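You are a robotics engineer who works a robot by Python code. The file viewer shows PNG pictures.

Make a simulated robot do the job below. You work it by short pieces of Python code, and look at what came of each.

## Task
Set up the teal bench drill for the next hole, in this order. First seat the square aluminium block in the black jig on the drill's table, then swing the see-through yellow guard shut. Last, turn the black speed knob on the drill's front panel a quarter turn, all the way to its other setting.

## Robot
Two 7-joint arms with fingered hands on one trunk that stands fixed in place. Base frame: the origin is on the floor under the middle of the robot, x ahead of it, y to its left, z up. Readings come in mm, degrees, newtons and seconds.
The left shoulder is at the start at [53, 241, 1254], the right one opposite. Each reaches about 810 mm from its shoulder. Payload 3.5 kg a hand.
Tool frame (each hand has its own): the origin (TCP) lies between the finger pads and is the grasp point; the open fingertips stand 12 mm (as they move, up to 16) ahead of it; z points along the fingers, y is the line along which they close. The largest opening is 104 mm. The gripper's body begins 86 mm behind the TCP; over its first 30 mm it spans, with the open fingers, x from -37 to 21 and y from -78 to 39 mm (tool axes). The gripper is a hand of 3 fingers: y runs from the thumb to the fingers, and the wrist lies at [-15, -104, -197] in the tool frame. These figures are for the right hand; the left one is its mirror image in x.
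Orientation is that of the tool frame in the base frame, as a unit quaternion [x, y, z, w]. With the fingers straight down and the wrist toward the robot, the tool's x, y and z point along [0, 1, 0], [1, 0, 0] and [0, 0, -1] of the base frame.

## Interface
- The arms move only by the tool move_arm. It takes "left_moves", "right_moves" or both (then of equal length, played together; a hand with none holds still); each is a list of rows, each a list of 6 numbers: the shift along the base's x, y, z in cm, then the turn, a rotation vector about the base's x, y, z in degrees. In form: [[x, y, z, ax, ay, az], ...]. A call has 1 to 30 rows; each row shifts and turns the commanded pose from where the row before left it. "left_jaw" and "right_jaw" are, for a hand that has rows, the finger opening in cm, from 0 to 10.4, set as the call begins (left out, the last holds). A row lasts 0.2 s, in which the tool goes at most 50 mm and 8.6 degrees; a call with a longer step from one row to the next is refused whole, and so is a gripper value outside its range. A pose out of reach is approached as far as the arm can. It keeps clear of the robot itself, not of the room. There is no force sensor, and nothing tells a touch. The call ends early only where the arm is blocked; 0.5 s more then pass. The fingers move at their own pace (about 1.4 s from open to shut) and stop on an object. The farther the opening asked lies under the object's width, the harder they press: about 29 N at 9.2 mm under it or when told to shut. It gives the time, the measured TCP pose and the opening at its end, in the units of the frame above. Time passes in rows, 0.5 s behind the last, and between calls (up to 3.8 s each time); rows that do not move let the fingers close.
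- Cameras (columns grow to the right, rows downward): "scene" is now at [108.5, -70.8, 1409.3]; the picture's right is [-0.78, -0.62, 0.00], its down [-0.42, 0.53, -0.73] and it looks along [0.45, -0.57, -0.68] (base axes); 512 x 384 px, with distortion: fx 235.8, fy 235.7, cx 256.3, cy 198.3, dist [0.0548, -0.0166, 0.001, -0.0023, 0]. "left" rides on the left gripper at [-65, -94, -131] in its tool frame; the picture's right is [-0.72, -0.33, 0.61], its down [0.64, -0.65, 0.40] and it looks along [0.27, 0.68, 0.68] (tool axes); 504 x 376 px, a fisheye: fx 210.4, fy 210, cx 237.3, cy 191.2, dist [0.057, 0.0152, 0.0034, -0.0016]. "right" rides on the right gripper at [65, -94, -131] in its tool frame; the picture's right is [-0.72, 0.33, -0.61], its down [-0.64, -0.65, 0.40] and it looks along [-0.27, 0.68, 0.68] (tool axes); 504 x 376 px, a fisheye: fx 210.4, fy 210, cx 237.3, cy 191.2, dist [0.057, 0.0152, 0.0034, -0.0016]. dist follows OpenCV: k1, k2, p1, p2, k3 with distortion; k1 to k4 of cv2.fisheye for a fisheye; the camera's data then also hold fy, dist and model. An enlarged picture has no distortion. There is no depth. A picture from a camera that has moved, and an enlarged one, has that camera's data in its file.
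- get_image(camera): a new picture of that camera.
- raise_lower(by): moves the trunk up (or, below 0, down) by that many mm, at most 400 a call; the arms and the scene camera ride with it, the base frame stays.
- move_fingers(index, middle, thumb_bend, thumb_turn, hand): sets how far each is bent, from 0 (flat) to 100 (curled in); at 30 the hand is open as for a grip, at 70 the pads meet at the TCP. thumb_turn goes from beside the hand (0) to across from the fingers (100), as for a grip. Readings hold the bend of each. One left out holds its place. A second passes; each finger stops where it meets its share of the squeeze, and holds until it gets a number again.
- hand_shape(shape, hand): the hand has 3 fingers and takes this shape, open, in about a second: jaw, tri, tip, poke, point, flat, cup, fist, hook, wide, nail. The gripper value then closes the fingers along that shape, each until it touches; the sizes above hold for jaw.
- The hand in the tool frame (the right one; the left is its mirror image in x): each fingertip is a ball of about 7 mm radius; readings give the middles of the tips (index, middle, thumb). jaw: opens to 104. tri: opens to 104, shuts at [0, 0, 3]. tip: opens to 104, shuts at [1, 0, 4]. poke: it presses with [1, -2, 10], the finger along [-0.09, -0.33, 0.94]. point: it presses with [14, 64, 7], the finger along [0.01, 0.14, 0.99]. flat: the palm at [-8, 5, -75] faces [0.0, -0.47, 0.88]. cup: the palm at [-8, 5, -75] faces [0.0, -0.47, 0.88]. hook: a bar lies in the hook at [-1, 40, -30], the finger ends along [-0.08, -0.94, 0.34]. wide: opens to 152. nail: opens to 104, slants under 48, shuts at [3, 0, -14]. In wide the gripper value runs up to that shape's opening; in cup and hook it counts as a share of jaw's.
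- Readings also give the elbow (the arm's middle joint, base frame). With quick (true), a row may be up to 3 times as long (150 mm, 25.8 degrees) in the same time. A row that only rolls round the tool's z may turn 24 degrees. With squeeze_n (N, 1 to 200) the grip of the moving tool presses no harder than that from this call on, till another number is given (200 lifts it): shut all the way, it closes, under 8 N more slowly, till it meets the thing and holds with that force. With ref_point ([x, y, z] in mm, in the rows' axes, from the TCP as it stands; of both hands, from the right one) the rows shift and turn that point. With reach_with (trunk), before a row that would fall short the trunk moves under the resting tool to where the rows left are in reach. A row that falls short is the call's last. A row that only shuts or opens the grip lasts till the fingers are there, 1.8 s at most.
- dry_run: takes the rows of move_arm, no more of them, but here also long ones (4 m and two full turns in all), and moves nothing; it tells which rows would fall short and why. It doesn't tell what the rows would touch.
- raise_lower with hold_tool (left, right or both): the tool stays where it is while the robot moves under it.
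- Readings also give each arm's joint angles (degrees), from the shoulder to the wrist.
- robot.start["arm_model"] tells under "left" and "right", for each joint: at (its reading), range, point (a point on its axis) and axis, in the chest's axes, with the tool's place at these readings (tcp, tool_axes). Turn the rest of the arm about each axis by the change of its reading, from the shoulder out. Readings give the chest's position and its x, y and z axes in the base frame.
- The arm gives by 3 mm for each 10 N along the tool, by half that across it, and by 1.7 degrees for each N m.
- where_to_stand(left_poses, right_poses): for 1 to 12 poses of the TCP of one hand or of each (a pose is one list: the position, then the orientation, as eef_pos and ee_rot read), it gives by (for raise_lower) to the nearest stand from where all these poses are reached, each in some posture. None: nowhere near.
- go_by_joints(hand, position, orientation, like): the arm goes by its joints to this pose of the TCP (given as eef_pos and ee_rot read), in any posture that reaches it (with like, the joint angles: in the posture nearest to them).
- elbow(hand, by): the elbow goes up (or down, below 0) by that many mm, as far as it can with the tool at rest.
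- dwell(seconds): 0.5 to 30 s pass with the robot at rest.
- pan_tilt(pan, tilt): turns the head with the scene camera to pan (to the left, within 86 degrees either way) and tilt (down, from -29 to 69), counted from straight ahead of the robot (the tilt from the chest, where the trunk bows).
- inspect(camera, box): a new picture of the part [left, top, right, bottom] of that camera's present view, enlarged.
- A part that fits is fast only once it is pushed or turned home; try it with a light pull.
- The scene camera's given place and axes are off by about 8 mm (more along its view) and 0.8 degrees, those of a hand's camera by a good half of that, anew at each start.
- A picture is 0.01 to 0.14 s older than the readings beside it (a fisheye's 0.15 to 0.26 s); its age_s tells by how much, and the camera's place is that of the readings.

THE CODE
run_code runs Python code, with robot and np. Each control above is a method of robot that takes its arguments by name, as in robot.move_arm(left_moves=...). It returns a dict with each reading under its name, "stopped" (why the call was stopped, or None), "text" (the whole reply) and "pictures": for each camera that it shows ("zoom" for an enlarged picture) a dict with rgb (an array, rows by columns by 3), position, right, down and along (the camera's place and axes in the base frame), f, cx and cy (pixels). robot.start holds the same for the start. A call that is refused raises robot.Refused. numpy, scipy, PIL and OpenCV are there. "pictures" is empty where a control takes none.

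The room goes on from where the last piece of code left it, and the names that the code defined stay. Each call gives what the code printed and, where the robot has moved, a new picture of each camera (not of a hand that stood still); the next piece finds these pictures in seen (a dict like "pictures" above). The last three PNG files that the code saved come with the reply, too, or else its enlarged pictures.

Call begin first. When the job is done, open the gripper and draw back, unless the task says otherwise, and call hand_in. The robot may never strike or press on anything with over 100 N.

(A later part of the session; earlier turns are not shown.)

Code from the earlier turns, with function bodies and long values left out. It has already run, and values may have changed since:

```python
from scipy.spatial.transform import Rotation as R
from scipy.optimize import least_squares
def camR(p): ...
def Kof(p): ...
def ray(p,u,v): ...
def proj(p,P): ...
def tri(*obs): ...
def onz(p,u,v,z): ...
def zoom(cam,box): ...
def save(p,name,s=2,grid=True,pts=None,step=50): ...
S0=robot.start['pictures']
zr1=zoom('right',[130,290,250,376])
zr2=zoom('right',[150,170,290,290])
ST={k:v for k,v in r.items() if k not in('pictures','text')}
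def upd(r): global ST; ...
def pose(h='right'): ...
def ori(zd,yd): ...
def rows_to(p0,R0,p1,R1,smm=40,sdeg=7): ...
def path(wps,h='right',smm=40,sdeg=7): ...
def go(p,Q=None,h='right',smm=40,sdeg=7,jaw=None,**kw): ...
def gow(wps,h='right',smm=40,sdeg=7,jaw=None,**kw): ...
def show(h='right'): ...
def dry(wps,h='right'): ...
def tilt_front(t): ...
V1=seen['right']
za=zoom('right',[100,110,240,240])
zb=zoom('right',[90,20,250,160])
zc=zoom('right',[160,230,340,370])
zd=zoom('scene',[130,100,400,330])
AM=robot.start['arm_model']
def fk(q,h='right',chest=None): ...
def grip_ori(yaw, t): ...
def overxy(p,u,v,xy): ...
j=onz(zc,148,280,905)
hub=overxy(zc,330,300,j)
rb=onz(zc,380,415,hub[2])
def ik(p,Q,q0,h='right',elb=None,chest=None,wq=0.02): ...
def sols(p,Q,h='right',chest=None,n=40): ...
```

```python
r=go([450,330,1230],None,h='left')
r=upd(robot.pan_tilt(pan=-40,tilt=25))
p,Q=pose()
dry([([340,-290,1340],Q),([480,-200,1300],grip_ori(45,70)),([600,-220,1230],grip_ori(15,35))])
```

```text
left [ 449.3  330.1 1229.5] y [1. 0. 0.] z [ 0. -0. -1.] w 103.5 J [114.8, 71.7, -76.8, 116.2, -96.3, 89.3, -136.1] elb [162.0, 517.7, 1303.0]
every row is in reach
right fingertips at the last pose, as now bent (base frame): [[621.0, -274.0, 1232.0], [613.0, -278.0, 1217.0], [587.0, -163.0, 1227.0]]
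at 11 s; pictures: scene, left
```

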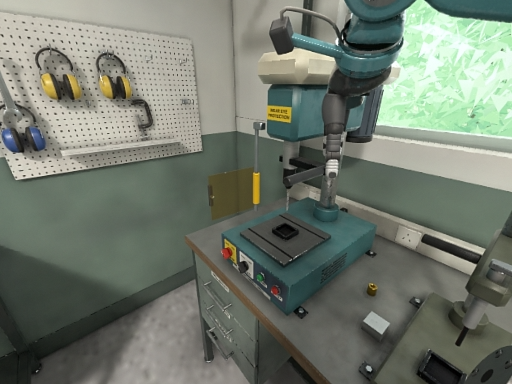

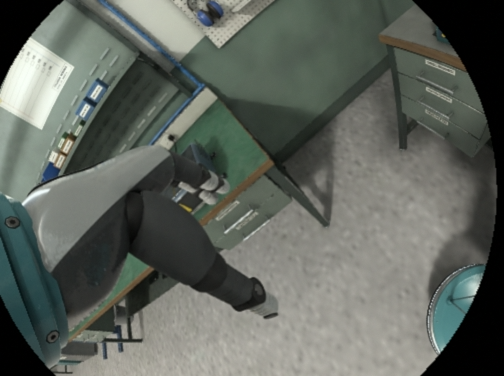

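```python
p,Q=pose()
r=gow([([340,-290,1340],Q),([480,-200,1300],grip_ori(45,70))])
r=go([620,-190,1230],grip_ori(15,35))
print(ST['chest position'])
sols(*pose())
```

```text
right [ 480.8 -197.9 1299.1] y [ 0.71 -0.71  0.  ] z [ 0.24  0.24 -0.94] w 103.6 J [-23.5, 141.8, 59.3, 110.4, 95.4, -81.4, 113.6] elb [187.4, -409.1, 1470.2]
right [ 618.4 -193.  1227.4] y [ 0.26 -0.97 -0.  ] z [ 0.8   0.21 -0.57] w 103.7 J [-59.4, 146.7, 72.2, 106.1, 47.0, -91.0, 167.7] elb [298.9, -383.7, 1358.4]
[33.5, 0.5, 1255.4]
[  55.   -8.  -13.  106.  -35. -102.   87.] elb [ 300. -191. 1084.] wr [ 426. -136. 1327.]
[  53.  -23.   -1.  106.  133.   91. -105.] elb [ 279. -122. 1090.] wr [ 426. -136. 1327.]
[ 62.   9. -29. 106. 164. 110. -75.] elb [ 318. -274. 1109.] wr [ 426. -136. 1327.]
[  68.   18.  -39.  106.   -3. -112.  118.] elb [ 324. -318. 1141.] wr [ 426. -136. 1327.]
[  88.   32.  -66.  106.   22. -108.  143.] elb [ 323. -377. 1230.] wr [ 426. -136. 1327.]
[  94.   34.  -74.  106. -152.  106.  -31.] elb [ 320. -385. 1256.] wr [ 426. -136. 1327.]
[ 107.   35.  -90.  106.   38. -100.  159.] elb [ 311. -390. 1306.] wr [ 426. -136. 1327.]
[-66. 145.  80. 106.  43. -95. 164.] elb [ 305. -388. 1334.] wr [ 426. -136. 1327.]
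[ 139.   24. -132.  106. -121.   75.    0.] elb [ 272. -343. 1436.] wr [ 426. -136. 1327.]
[ 148.   13. -147.  107.   66.  -62. -172.] elb [ 251. -294. 1477.] wr [ 426. -136. 1326.]
at 15 s; pictures: scene, right
```

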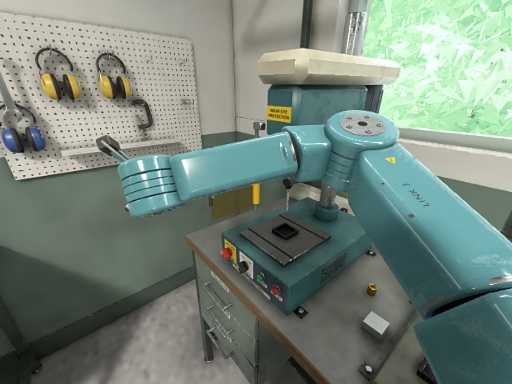

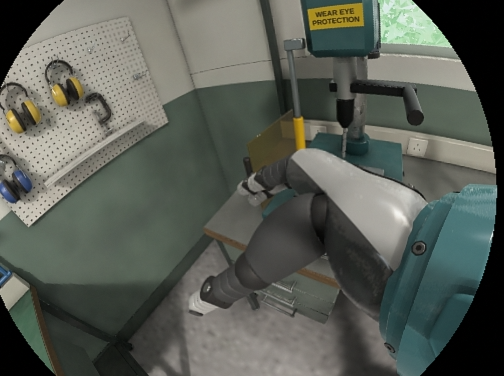

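```python
r=upd(robot.raise_lower(by=300)); show(); show('left'); print(ST['chest position'],ST['chest axes'])
q0=np.array(ST['right_joint angles'])
p,Q=pose()
tp=np.array([650,-250,1480.]);tQ=grip_ori(0,20)
q1,e=ik(tp,tQ,[55,-5,10,100,-20,-80,60]);print(q1,e)
for s in np.linspace(0,1,9):
    pts,axs,tcp,Rt=fk(q0+(q1-q0)*s);print(np.round(pts[3]),np.round(pts[5]),np.round(tcp))
```

```text
right [ 600.8 -193.4 1559.9] y [ 0.26 -0.97  0.01] z [ 0.82  0.22 -0.53] w 103.7 J [-66.5, 146.7, 77.6, 102.7, 43.7, -91.8, 163.5] elb [268.5, -382.9, 1658.3]
left [ 449.5  331.2 1529.4] y [1. 0. 0.] z [ 0.  0. -1.] w 103.5 J [88.8, 64.2, -53.7, 109.9, -104.5, 96.1, -140.2] elb [172.2, 500.3, 1565.6]
[0.7, 0.0, 1556.3] [[1.0, 0.0, -0.0024], [0.0, 1.0, -0.0001], [0.0024, 0.0001, 1.0]]
[ 42.8  -14.28  -2.71  90.51 -55.02 -71.   108.49] 0.018058096921095675
[ 269. -383. 1657.] [ 404. -138. 1650.] [ 601. -194. 1560.]
[ 188. -467. 1669.] [ 405. -293. 1699.] [ 588. -418. 1667.]
[ 101. -523. 1631.] [ 357. -439. 1706.] [ 495. -615. 1702.]
[  39. -543. 1549.] [ 299. -545. 1654.] [ 389. -750. 1644.]
[  21. -524. 1448.] [ 271. -589. 1556.] [ 333. -800. 1517.]
[  52. -467. 1357.] [ 298. -559. 1455.] [ 361. -761. 1381.]
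[ 118. -380. 1306.] [ 368. -460. 1402.] [ 462. -640. 1306.]
[ 191. -275. 1308.] [ 441. -312. 1429.] [ 583. -459. 1337.]
[ 240. -165. 1361.] [ 459. -145. 1533.] [ 650. -250. 1480.]
at 19 s; pictures: scene, right, left
```

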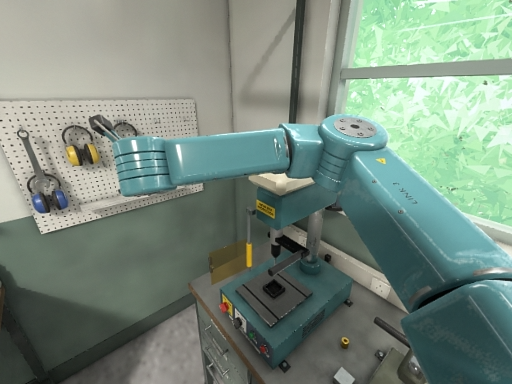

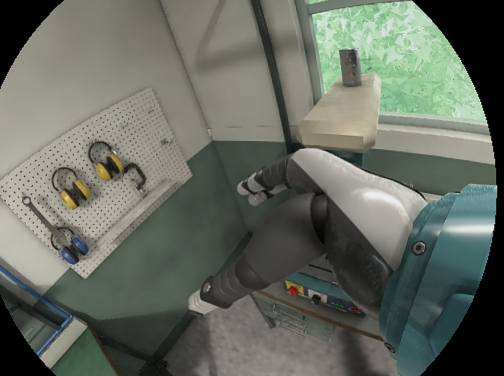

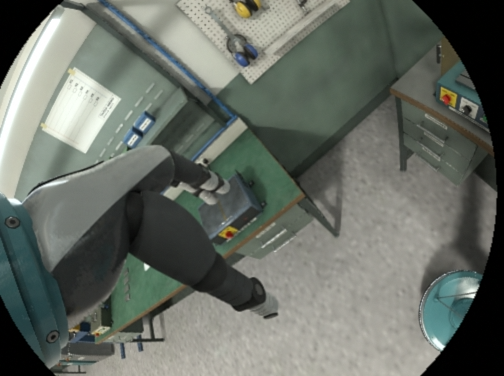

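```python
tp=np.array([620,-160,1560.]);tQ=grip_ori(5,25)
q1,e=ik(tp,tQ,[55,-5,10,100,-20,-80,60]);print(q1,e)
try:
    r=upd(robot.go_by_joints(hand='right',position=tp.tolist(),orientation=tQ.as_quat().tolist(),like=q1.tolist())); show(); print(r['text'][:300])
except robot.Refused as ex: print(ex)
```

```text
[ 53.05 -21.67  -9.98  91.77 -55.5  -87.84  99.12] 0.013563350420828691
right [ 620.4 -159.4 1559.8] y [ 0.09 -1.    0.  ] z [ 0.9   0.08 -0.42] w 103.7 J [91.0, 20.4, -77.5, 91.6, 17.8, -109.4, 157.2] elb [311.5, -319.4, 1568.1]
time: 25.2
left_eef_pos: [448.7, 330.3, 1529.6]
left_ee_rot: [0.706, 0.708, 0.0, 0.0]
left_width: 103.5
left_shape: jaw
left_bend: [30.0, 30.0, 30.0, 97.0]
left_fingertips: [[-5.3, 58.5, 3.5], [11.0, 59.1, 4.3], [0.1, -59.2, 1.3]]
left_joint angles: [87.8, 64.0, -52.6, 110.0, -104.9, 96.5, -140.2]
l
at 25 s; pictures: scene, right
```

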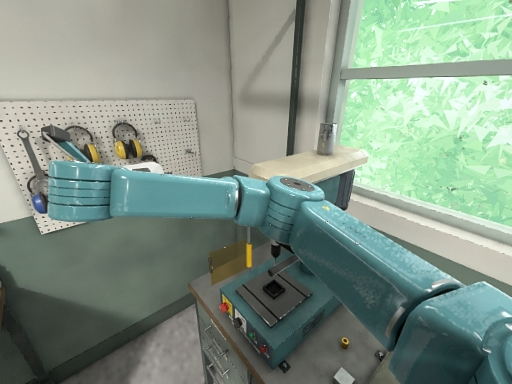

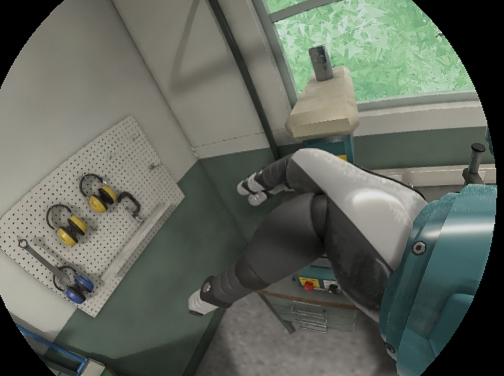

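```python
r=upd(robot.elbow(hand='right',by=-220)); show()
r=go([620,-260,1400],grip_ori(0,25))
r=upd(robot.raise_lower(by=-250)); show(); print(ST['chest position'])
```

```text
right [ 620.  -160.  1560.5] y [ 0.09 -1.    0.  ] z [ 0.9   0.08 -0.42] w 103.7 J [56.3, -10.9, -20.8, 91.8, -44.2, -97.1, 106.6] elb [279.5, -172.7, 1413.8]
right [ 619.6 -262.8 1397.6] y [-0. -1.  0.] z [ 0.91 -0.   -0.42] w 103.7 J [38.5, 13.1, -29.8, 96.3, -33.2, -89.5, 130.0] elb [226.4, -294.8, 1337.5]
right [ 620.  -259.9 1149.8] y [-0. -1.  0.] z [ 0.91 -0.   -0.42] w 103.7 J [39.7, 13.9, -30.3, 101.6, -33.8, -92.6, 129.0] elb [237.4, -299.9, 1082.4]
[21.6, -0.2, 1309.3]
at 32 s; pictures: scene, right, left
```

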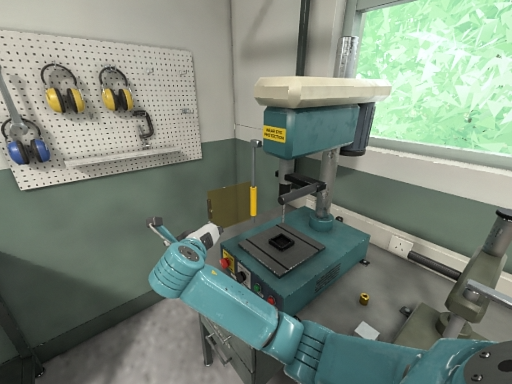

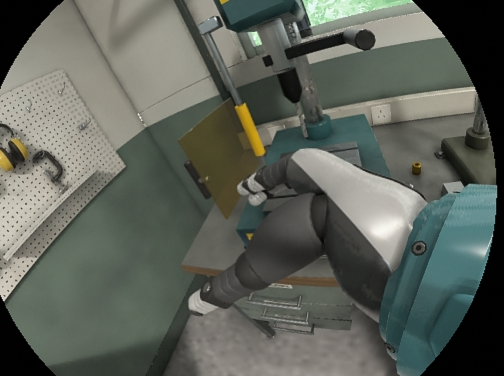

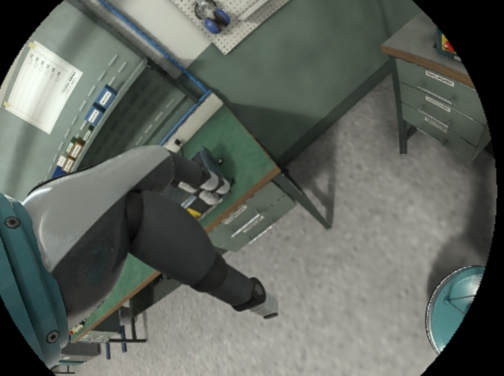

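```python
VW={}
def snap(name,cam='right'):
    p=robot.get_image(camera=cam)['pictures'][cam]; VW[name]=p; return p
def zoomP(P,half,cam='right',pic=None):
    if pic is None: pic=robot.get_image(camera=cam)['pictures'][cam]
    u,v=proj(pic,P); h,w=pic['rgb'].shape[:2]
    hv=half if cam!='scene' else half*0.75
    return zoom(cam,[max(0,u-half),max(0,v-hv),min(w,u+half),min(h,v+hv)])
r=go([620,-270,1010],grip_ori(0,25))
A=snap('A')
zA1=zoomP([585,-570,1000],62,pic=A); zA2=zoomP([720,-470,1120],70,pic=A); zA3=zoomP([585,-578,1010],30,pic=A)
save(zA1,'a.png');save(zA2,'b.png');save(zA3,'c.png')
```

```text
right [ 622.6 -267.6 1007.4] y [-0. -1. -0.] z [ 0.91 -0.   -0.43] w 103.7 J [29.8, 14.6, -33.8, 86.5, -40.2, -77.3, 147.7] elb [196.4, -300.4, 1052.2]
at 34 s; pictures: scene, right, a.png, b.png, c.png
```

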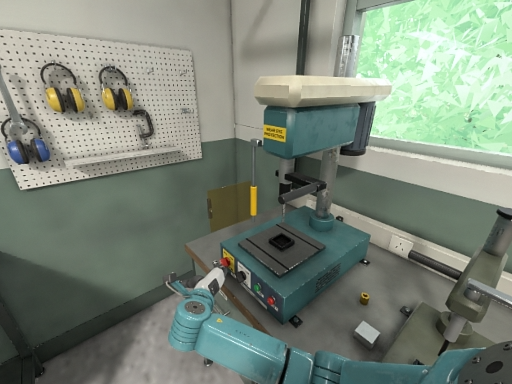

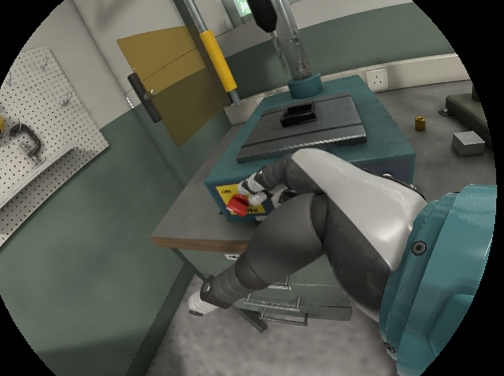

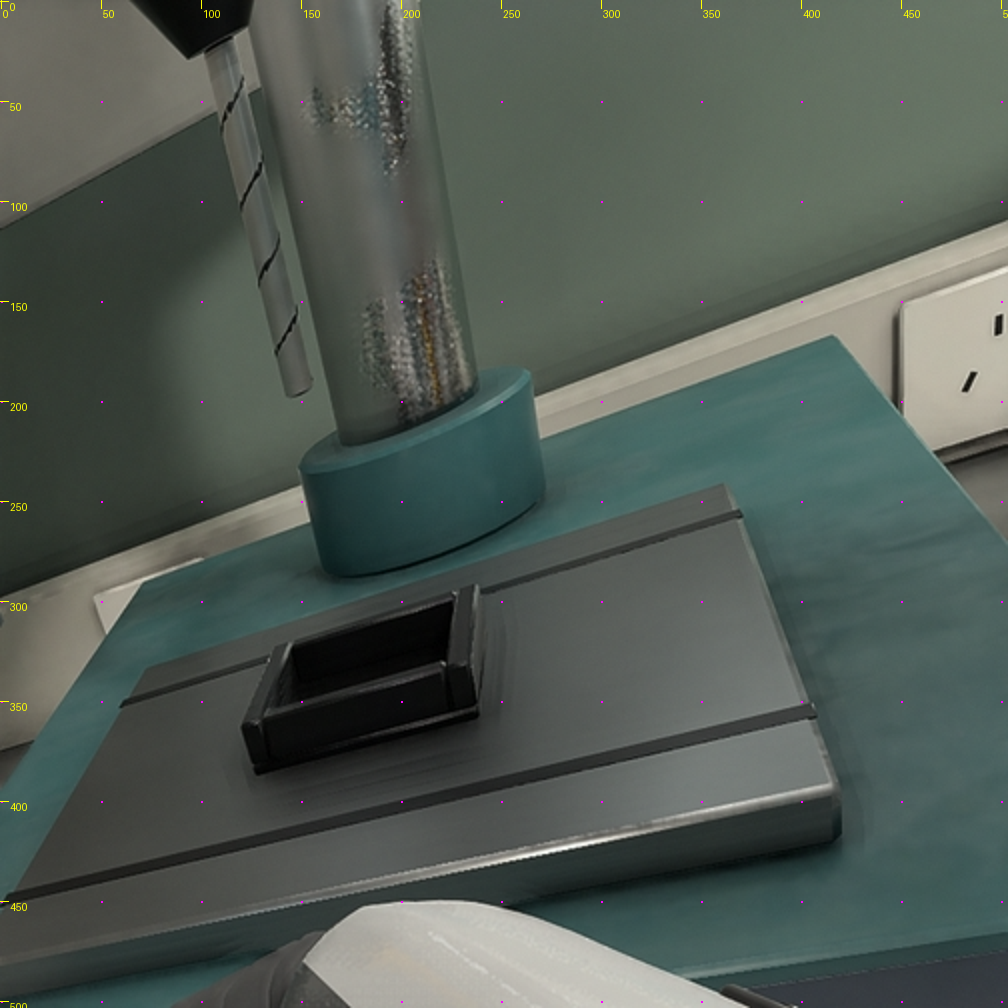

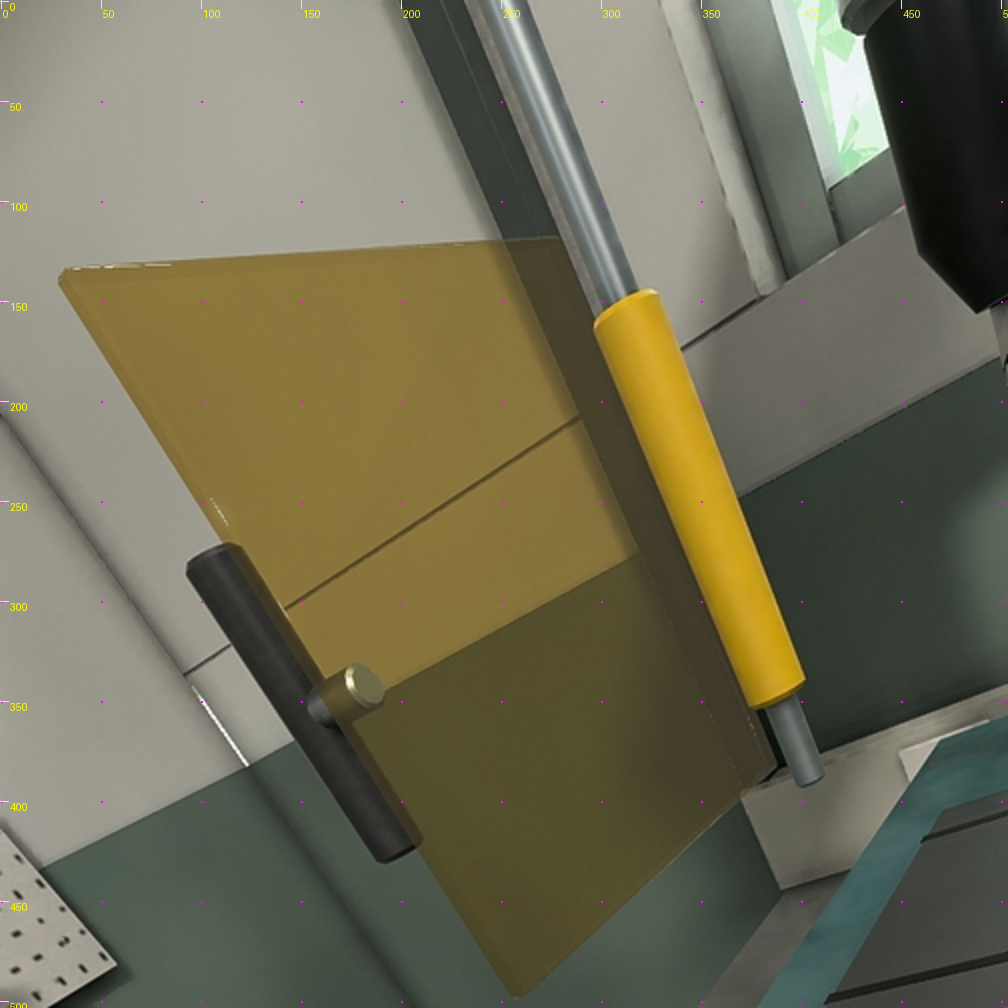

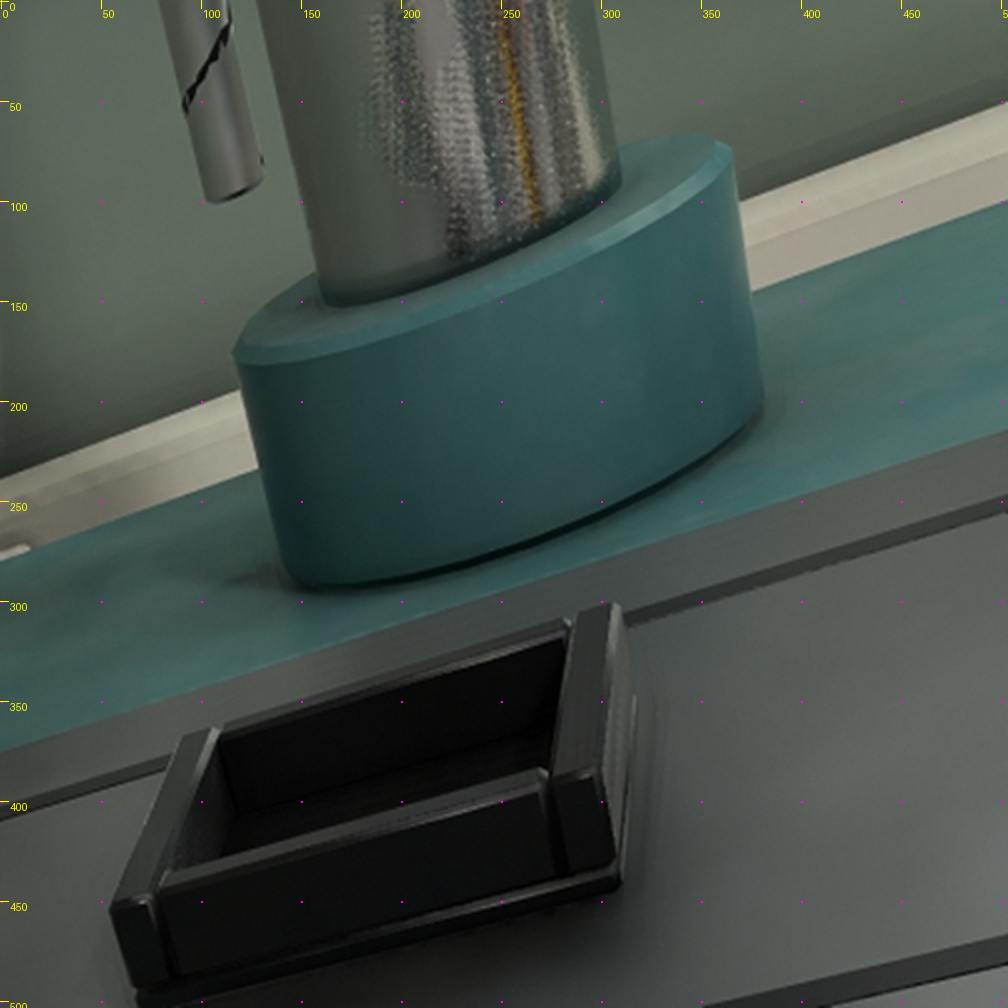

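```python
zA4=zoomP([585,-560,990],90,pic=A)
zA5=zoomP([260,-600,880],45,pic=A)
save(zA4,'a.png');save(zA5,'b.png')
wps=[([620,-268,1080],grip_ori(0,30)),([470,-330,1080],grip_ori(0,35)),([430,-450,1060],grip_ori(0,40))]
dry(wps)
r=gow(wps[:2]); r=gow(wps[2:])
```

```text
every row is in reach
right fingertips at the last pose, as now bent (base frame): [[434.0, -510.0, 1065.0], [424.0, -511.0, 1052.0], [429.0, -393.0, 1061.0]]
right [ 468.2 -333.  1080.5] y [ 0.01 -1.    0.  ] z [ 0.82  0.01 -0.57] w 103.7 J [12.0, 30.6, -21.1, 133.3, -26.1, -101.3, 125.2] elb [107.9, -384.6, 1048.6]
right [ 431.6 -449.5 1062.4] y [-0.01 -1.    0.  ] z [ 0.77 -0.01 -0.64] w 103.7 J [-7.4, 44.4, 3.8, 133.6, -6.6, -88.5, 126.1] elb [28.5, -452.4, 1088.5]
at 37 s; pictures: scene, right, a.png, b.png
```

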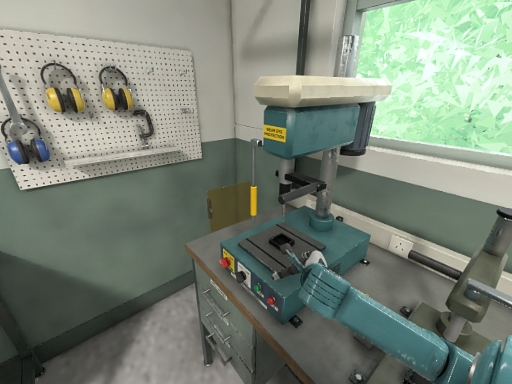

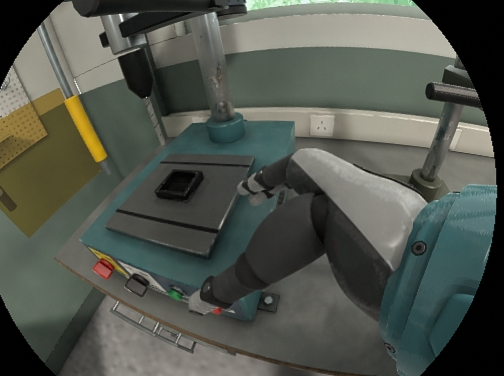

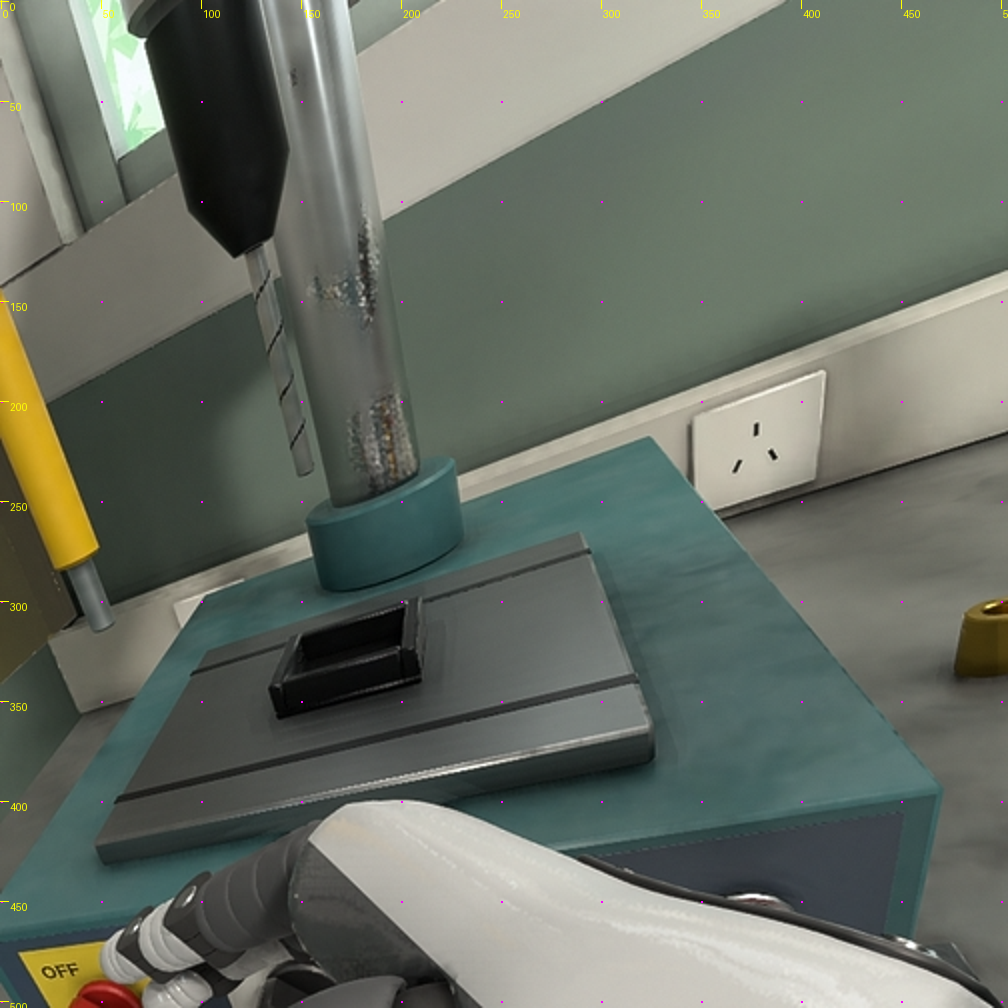

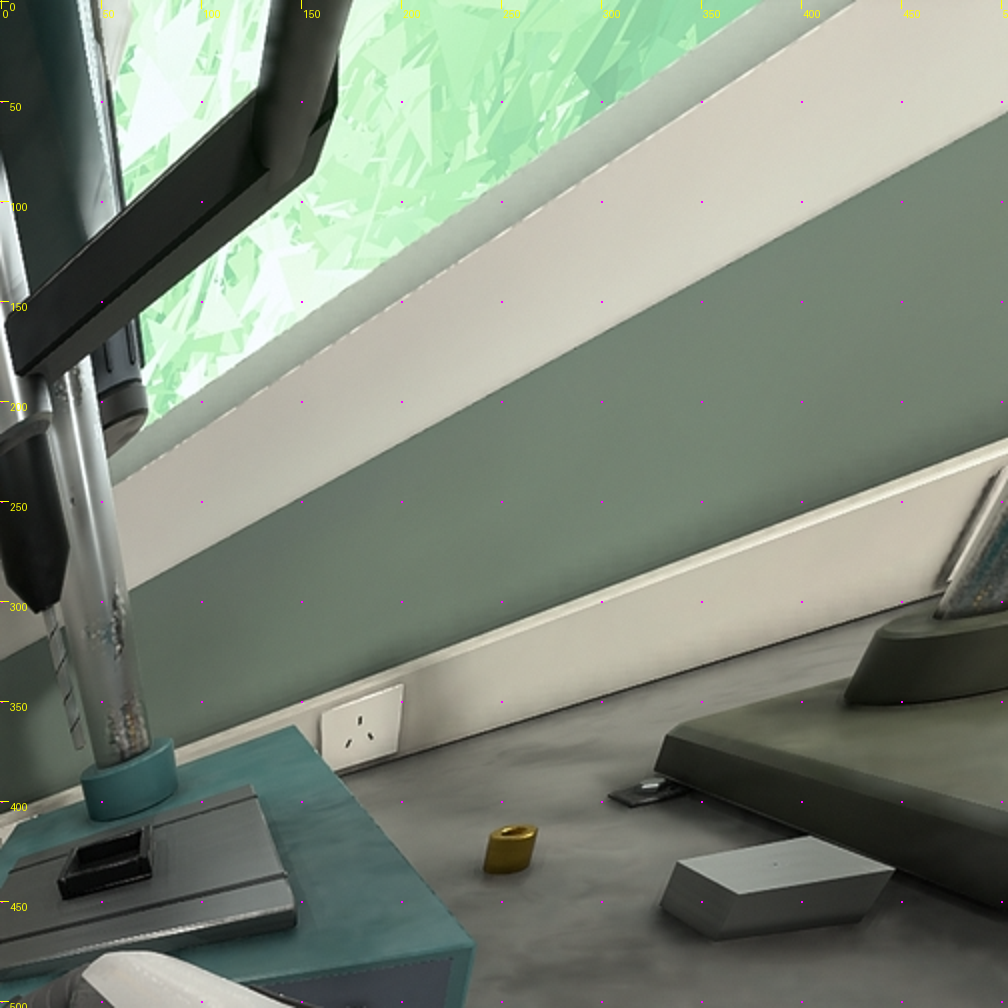

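```python
B=snap('B')
zB1=zoomP([585,-560,990],85,pic=B); zB2=zoomP([585,-578,1000],36,pic=B); zB3=zoomP([700,-480,1100],65,pic=B)
save(zB1,'a.png');save(zB2,'b.png');save(zB3,'c.png')
r=upd(robot.elbow(hand='right',by=-80)); show()
```

```text
right [ 431.4 -449.3 1061.8] y [-0.01 -1.   -0.  ] z [ 0.77 -0.   -0.64] w 103.7 J [-1.8, 16.1, 16.2, 133.6, -15.0, -82.6, 95.8] elb [44.4, -331.7, 1016.7]
at 38 s; pictures: scene, a.png, b.png, c.png
```

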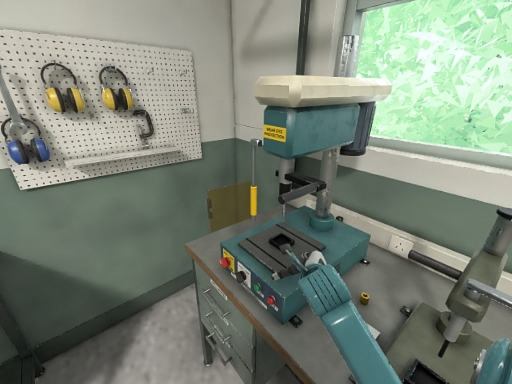

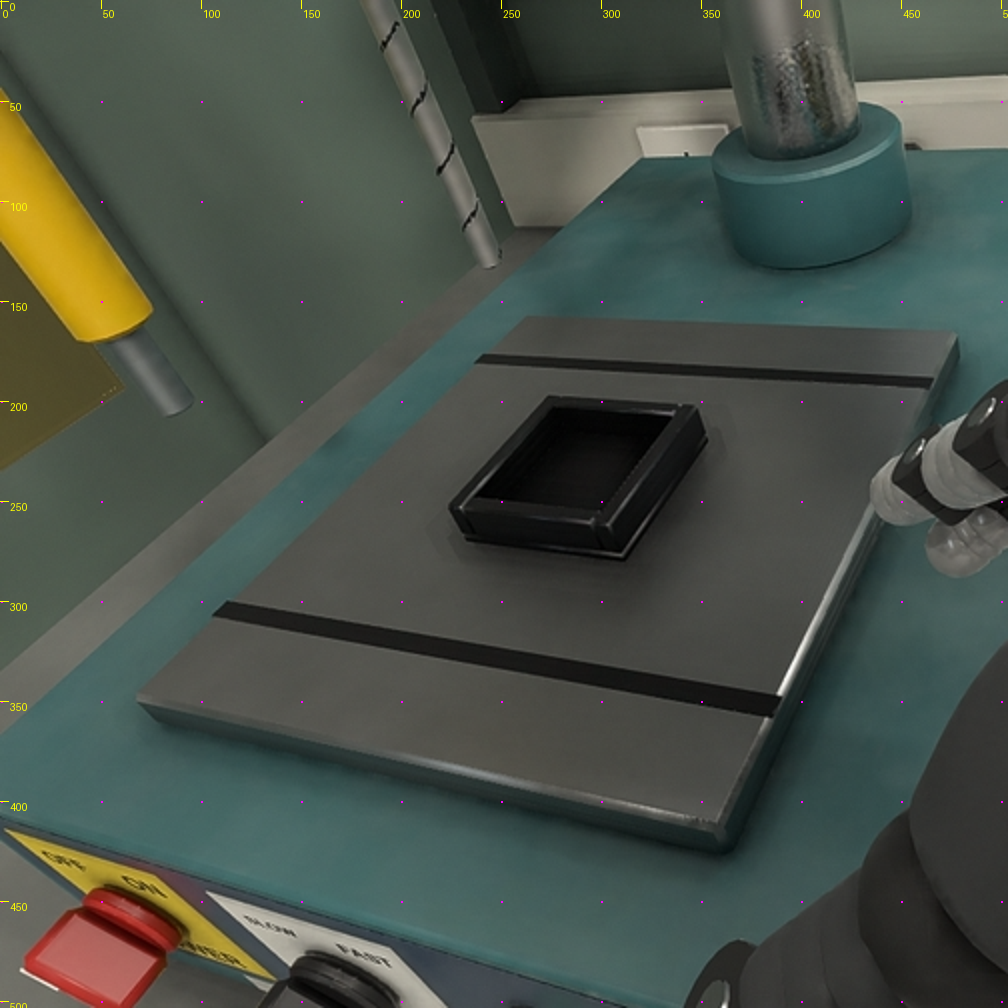

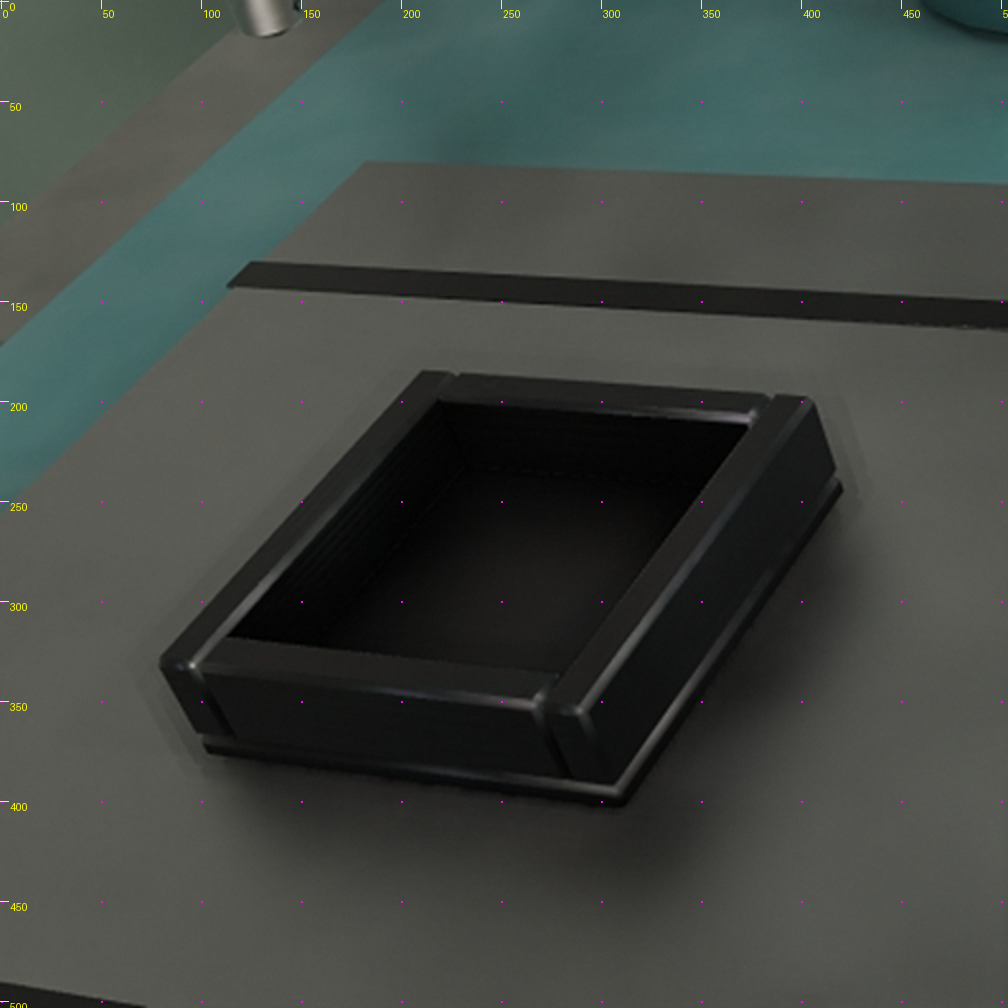

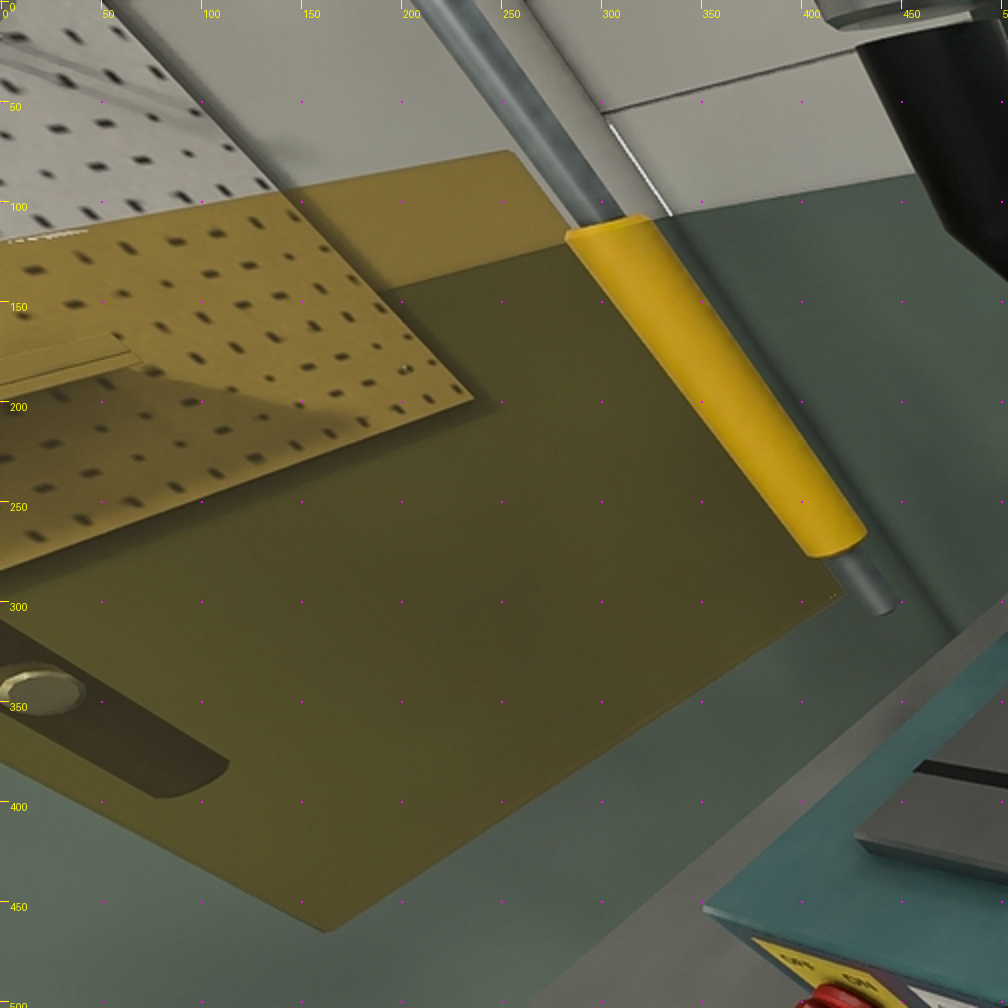

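```python
OBS={
 'sFL':[(zB1,219.5,608.5),(za,387,253.5),(zA4,116,800),(zr2,615,301.5)],
 'sFR':[(zB1,777.5,707),(za,525,687),(zA4,637,679),(zr2,431,686.5)],
 'sBL':[(zB1,478.5,358),(za,686.5,278.5),(zA4,191,673)],
 'sBR':[(zB1,932.5,383),(za,822.5,639.5),(zA4,591,550)],
 'tFL':[(zB1,138,697),(za,298,249),(zA4,97,846),(zr2,553,257)],
 'tFR':[(zB1,722,826),(za,428,697),(zA4,651,725),(zr2,350,632)],
 'tBR':[(zB1,957,333),(za,874,631),(zA4,583,534)],
 'tBL':[(zB1,526,317),(zA4,206,651)],
 'bit':[(zB1,489,263),(zA4,305,472)],
 'pin':[(zB1,179,408),(zA2,811,780),(za,498,193)],
 'gBot':[(zB3,327,932),(zA2,517,997),(zb,241,707)],
 'gTop':[(zA2,62,272),(zb,282,409)],
 'bFL':[(za,153,146),(zr2,524,142),(zB3,704,907)],
 'yTL':[(zB1,4,829),(za,154,205),(zr2,493,176),(zA4,19,952)],
 'wTL':[(zB1,206,892),(za,205,389),(zr2,414,301)],
 'wTR':[(zB1,391,947),(za,246,539)],
 'blk':[(zr1,456,575),(zc,251,300),(zA5,775,864)],
 'bush':[(zr1,767,484),(zc,346,157),(za,876,979),(zA5,516,831)],
 'peg':[(zB3,474,398),(zA2,117,965),(zb,591,97)],
 'stud':[(zA2,365,685),(zB3,40,692),(zb,293,584)],
}
def key(p): return tuple(np.round(p['position']/3).astype(int))
CAL=np.zeros(6); PV={}
def cor(p,cal=None,pv=None):
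    cal=CAL if cal is None else cal
    if pv is None: pv=np.zeros(6)
    Rm=camR(p); q=dict(p); c=cal+pv
    R2=R.from_rotvec(np.radians(c[:3])).as_matrix()@Rm
    q['right'],q['down'],q['along']=R2; q['position']=p['position']+Rm.T@c[3:]
    return q
def D(u): return u/2-0.25
def BA(OBS,verbose=True,sr=0.08,st=0.6):
    global CAL,PV,PT
    names=list(OBS); keys=[]
    def kidx(p):
        for i,k in enumerate(keys):
            if np.linalg.norm(k[0]-p['position'])<2 and np.linalg.norm(k[1]-p['along'])<0.01: return i
        keys.append((p['position'],p['along'])); return len(keys)-1
    L=[(i,kidx(p),p,camR(p),D(u),D(v)) for i,n in enumerate(names) for p,u,v in OBS[n]]
    X0=np.array([tri(*[(cor(p),D(u),D(v)) for p,u,v in OBS[n]])[0] for n in names]); nk=len(keys)
    def f(x):
        cal=x[:6];pv=x[6:6+6*nk].reshape(nk,6);X=x[6+6*nk:].reshape(-1,3);e=[]
        Rs=R.from_rotvec(np.radians(cal[:3]+pv[:,:3])).as_matrix()
        for i,k,p,Rm,u,v in L:
            c=Rs[k]@(Rm@(X[i]-p['position'])-cal[3:]-pv[k,3:])
            e+=[(p['cx']+p['f']*c[0]/c[2]-u)/0.7,(p['cy']+p['f']*c[1]/c[2]-v)/0.7]
        return np.concatenate([e,cal[:3]/0.6,cal[3:]/5,(pv[:,:3]/sr).ravel(),(pv[:,3:]/st).ravel()])
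    s=least_squares(f,np.concatenate([CAL,np.zeros(6*nk),X0.ravel()]),loss='soft_l1',f_scale=2)
    CAL=s.x[:6];X=s.x[6+6*nk:].reshape(-1,3);PT=dict(zip(names,X));pv=s.x[6:6+6*nk].reshape(nk,6)
    cov=np.linalg.inv(s.jac.T@s.jac);sd=np.sqrt(np.diag(cov))
    print('cal',CAL,'sd',sd[:6]);print(pv)
    res=s.fun[:2*len(L)].reshape(-1,2)*0.7
    if verbose:
        for i,n in enumerate(names): print(n,X[i],'sd',sd[6+6*nk+3*i:][:3],np.round([np.linalg.norm(res[j]) for j,l in enumerate(L) if l[0]==i],1))
BA(OBS)
```

```text
cal [-0.81 -0.02  0.4   1.    1.28 -5.47] sd [0.17 0.16 0.27 1.2  1.55 3.27]
[[ 0.11  0.   -0.15 -0.43 -0.18  0.39]
 [-1.47  0.73  2.23 -0.42  0.48 -1.99]
 [-0.05 -0.09  0.04  0.66 -0.27  0.34]
 [ 0.14 -0.1  -0.1   0.25  0.02  0.26]]
sFL [ 710.18 -507.41  974.75] sd [2.31 2.77 3.37] [0.2 0.8 0.2 0.5]
sFR [ 490.44 -509.57  973.82] sd [1.57 2.14 3.47] [0.5 0.5 0.6 1.1]
sBL [ 709.49 -666.19  978.27] sd [2.42 3.7  3.93] [0.2 0.8 0.7]
sBR [ 490.47 -668.3   977.99] sd [1.47 3.   4.05] [0.1 0.  0.2]
tFL [ 709.   -468.89  971.84] sd [2.38 2.64 3.29] [0.5 1.2 1.  0.9]
tFR [ 490.52 -470.25  972.97] sd [1.64 2.08 3.38] [0.8 3.6 0.9 1.8]
tBR [ 490.98 -705.08  977.24] sd [1.49 3.32 4.21] [1.1 0.8 0.6]
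tBL [ 709.23 -704.5   977.9 ] sd [2.61 4.21 4.08] [0.4 0.5]
bit [ 600.79 -585.47 1071.33] sd [1.78 3.02 3.34] [0.1 0.2]
pin [ 689.89 -526.26 1050.49] sd [2.11 2.9  3.15] [0.2 1.5 1.2]
gBot [ 714.3  -362.9  1058.03] sd [2.3  2.55 2.69] [0.8 0.5 1.2]
gTop [ 715.79 -362.06 1208.7 ] sd [1.94 2.76 2.41] [0.1 0.2]
bFL [ 769.19 -428.37  956.81] sd [3.27 2.72 3.57] [0.3 1.4 0.5]
yTL [ 746.41 -426.14  945.75] sd [2.69 2.6  3.28] [0.3 0.5 0.7 0.4]
wTL [ 653.09 -426.77  945.02] sd [2.7  2.35 3.66] [0.1 0.3 0.5]
wTR [ 582.89 -427.99  943.59] sd [2.55 2.23 3.95] [0.3 0.5]
blk [ 254.99 -583.82  881.92] sd [1.53 2.24 4.35] [0.6 0.3 0.6]
bush [ 321.01 -696.    885.83] sd [1.44 2.76 4.72] [0.3 0.7 0.6 0.9]
peg [1566.33 -785.84 1055.73] sd [13.75  9.96  4.88] [0.2 0.5 0.4]
stud [ 715.17 -374.19 1133.37] sd [2.15 2.75 2.54] [0.6 0.5 1.3]
at 38 s; pictures: none, as the robot has not moved
```

```python
def rest(t=0.7): return upd(robot.dwell(seconds=t))
rest(1); show()
B2=snap('B2')
print(B['position'],B2['position'],B['along'],B2['along'])
zC1=zoomP([590,-560,985],90,pic=B2)
save(cor(zC1),'a.png',pts=list(PT.values()))
```

```text
right [ 431.4 -449.5 1061.7] y [-0.01 -1.    0.  ] z [ 0.77 -0.01 -0.64] w 103.7 J [-1.8, 16.1, 16.0, 133.6, -15.2, -82.6, 96.0] elb [44.4, -331.7, 1016.7]
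[ 372.8 -354.9 1196.7] [ 373.5 -354.1 1194.8] [ 0.34 -0.69 -0.64] [ 0.34 -0.69 -0.64]
at 39 s; pictures: scene, a.png
```

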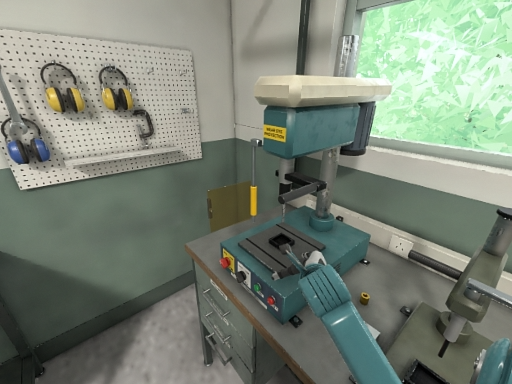

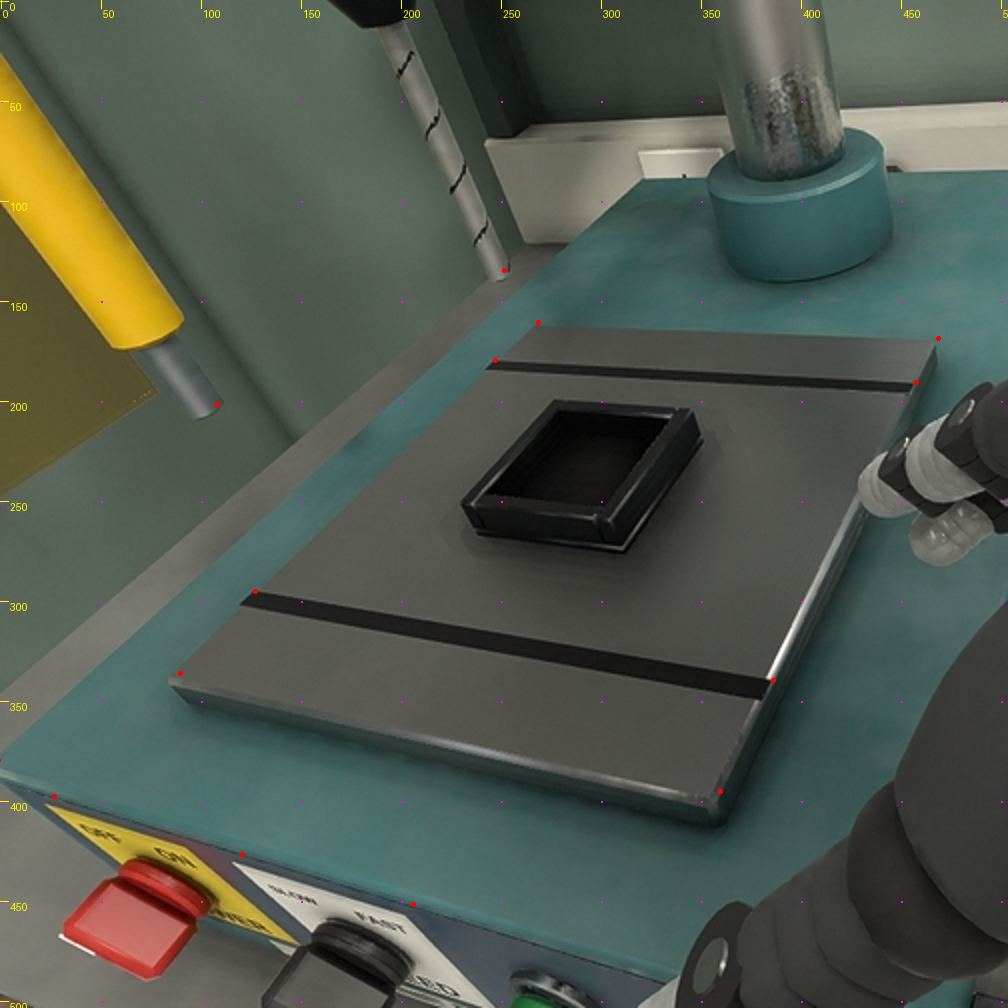

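```python
r=gow([([470,-330,1080],grip_ori(0,35)),([620,-268,1080],grip_ori(0,35)),([700,-250,1040],grip_ori(-15,45))])
rest(1); show()
E=snap('E')
zE1=zoomP([600,-560,985],80,pic=E); zE2=zoomP([720,-450,1130],75,pic=E)
save(cor(zE1),'a.png',pts=list(PT.values()));save(cor(zE2),'b.png',pts=list(PT.values()))
```

```text
right [ 697.7 -250.  1039.5] y [-0.26 -0.97  0.  ] z [ 0.68 -0.19 -0.71] w 103.7 J [64.0, -4.1, -32.2, 36.8, -29.7, -86.8, 142.7] elb [314.3, -202.0, 1177.4]
right [ 696.1 -250.2 1039.7] y [-0.25 -0.97  0.  ] z [ 0.68 -0.18 -0.71] w 103.7 J [63.9, -4.0, -32.1, 37.0, -29.7, -86.8, 142.5] elb [313.9, -205.5, 1176.3]
at 43 s; pictures: scene, right, a.png, b.png
```

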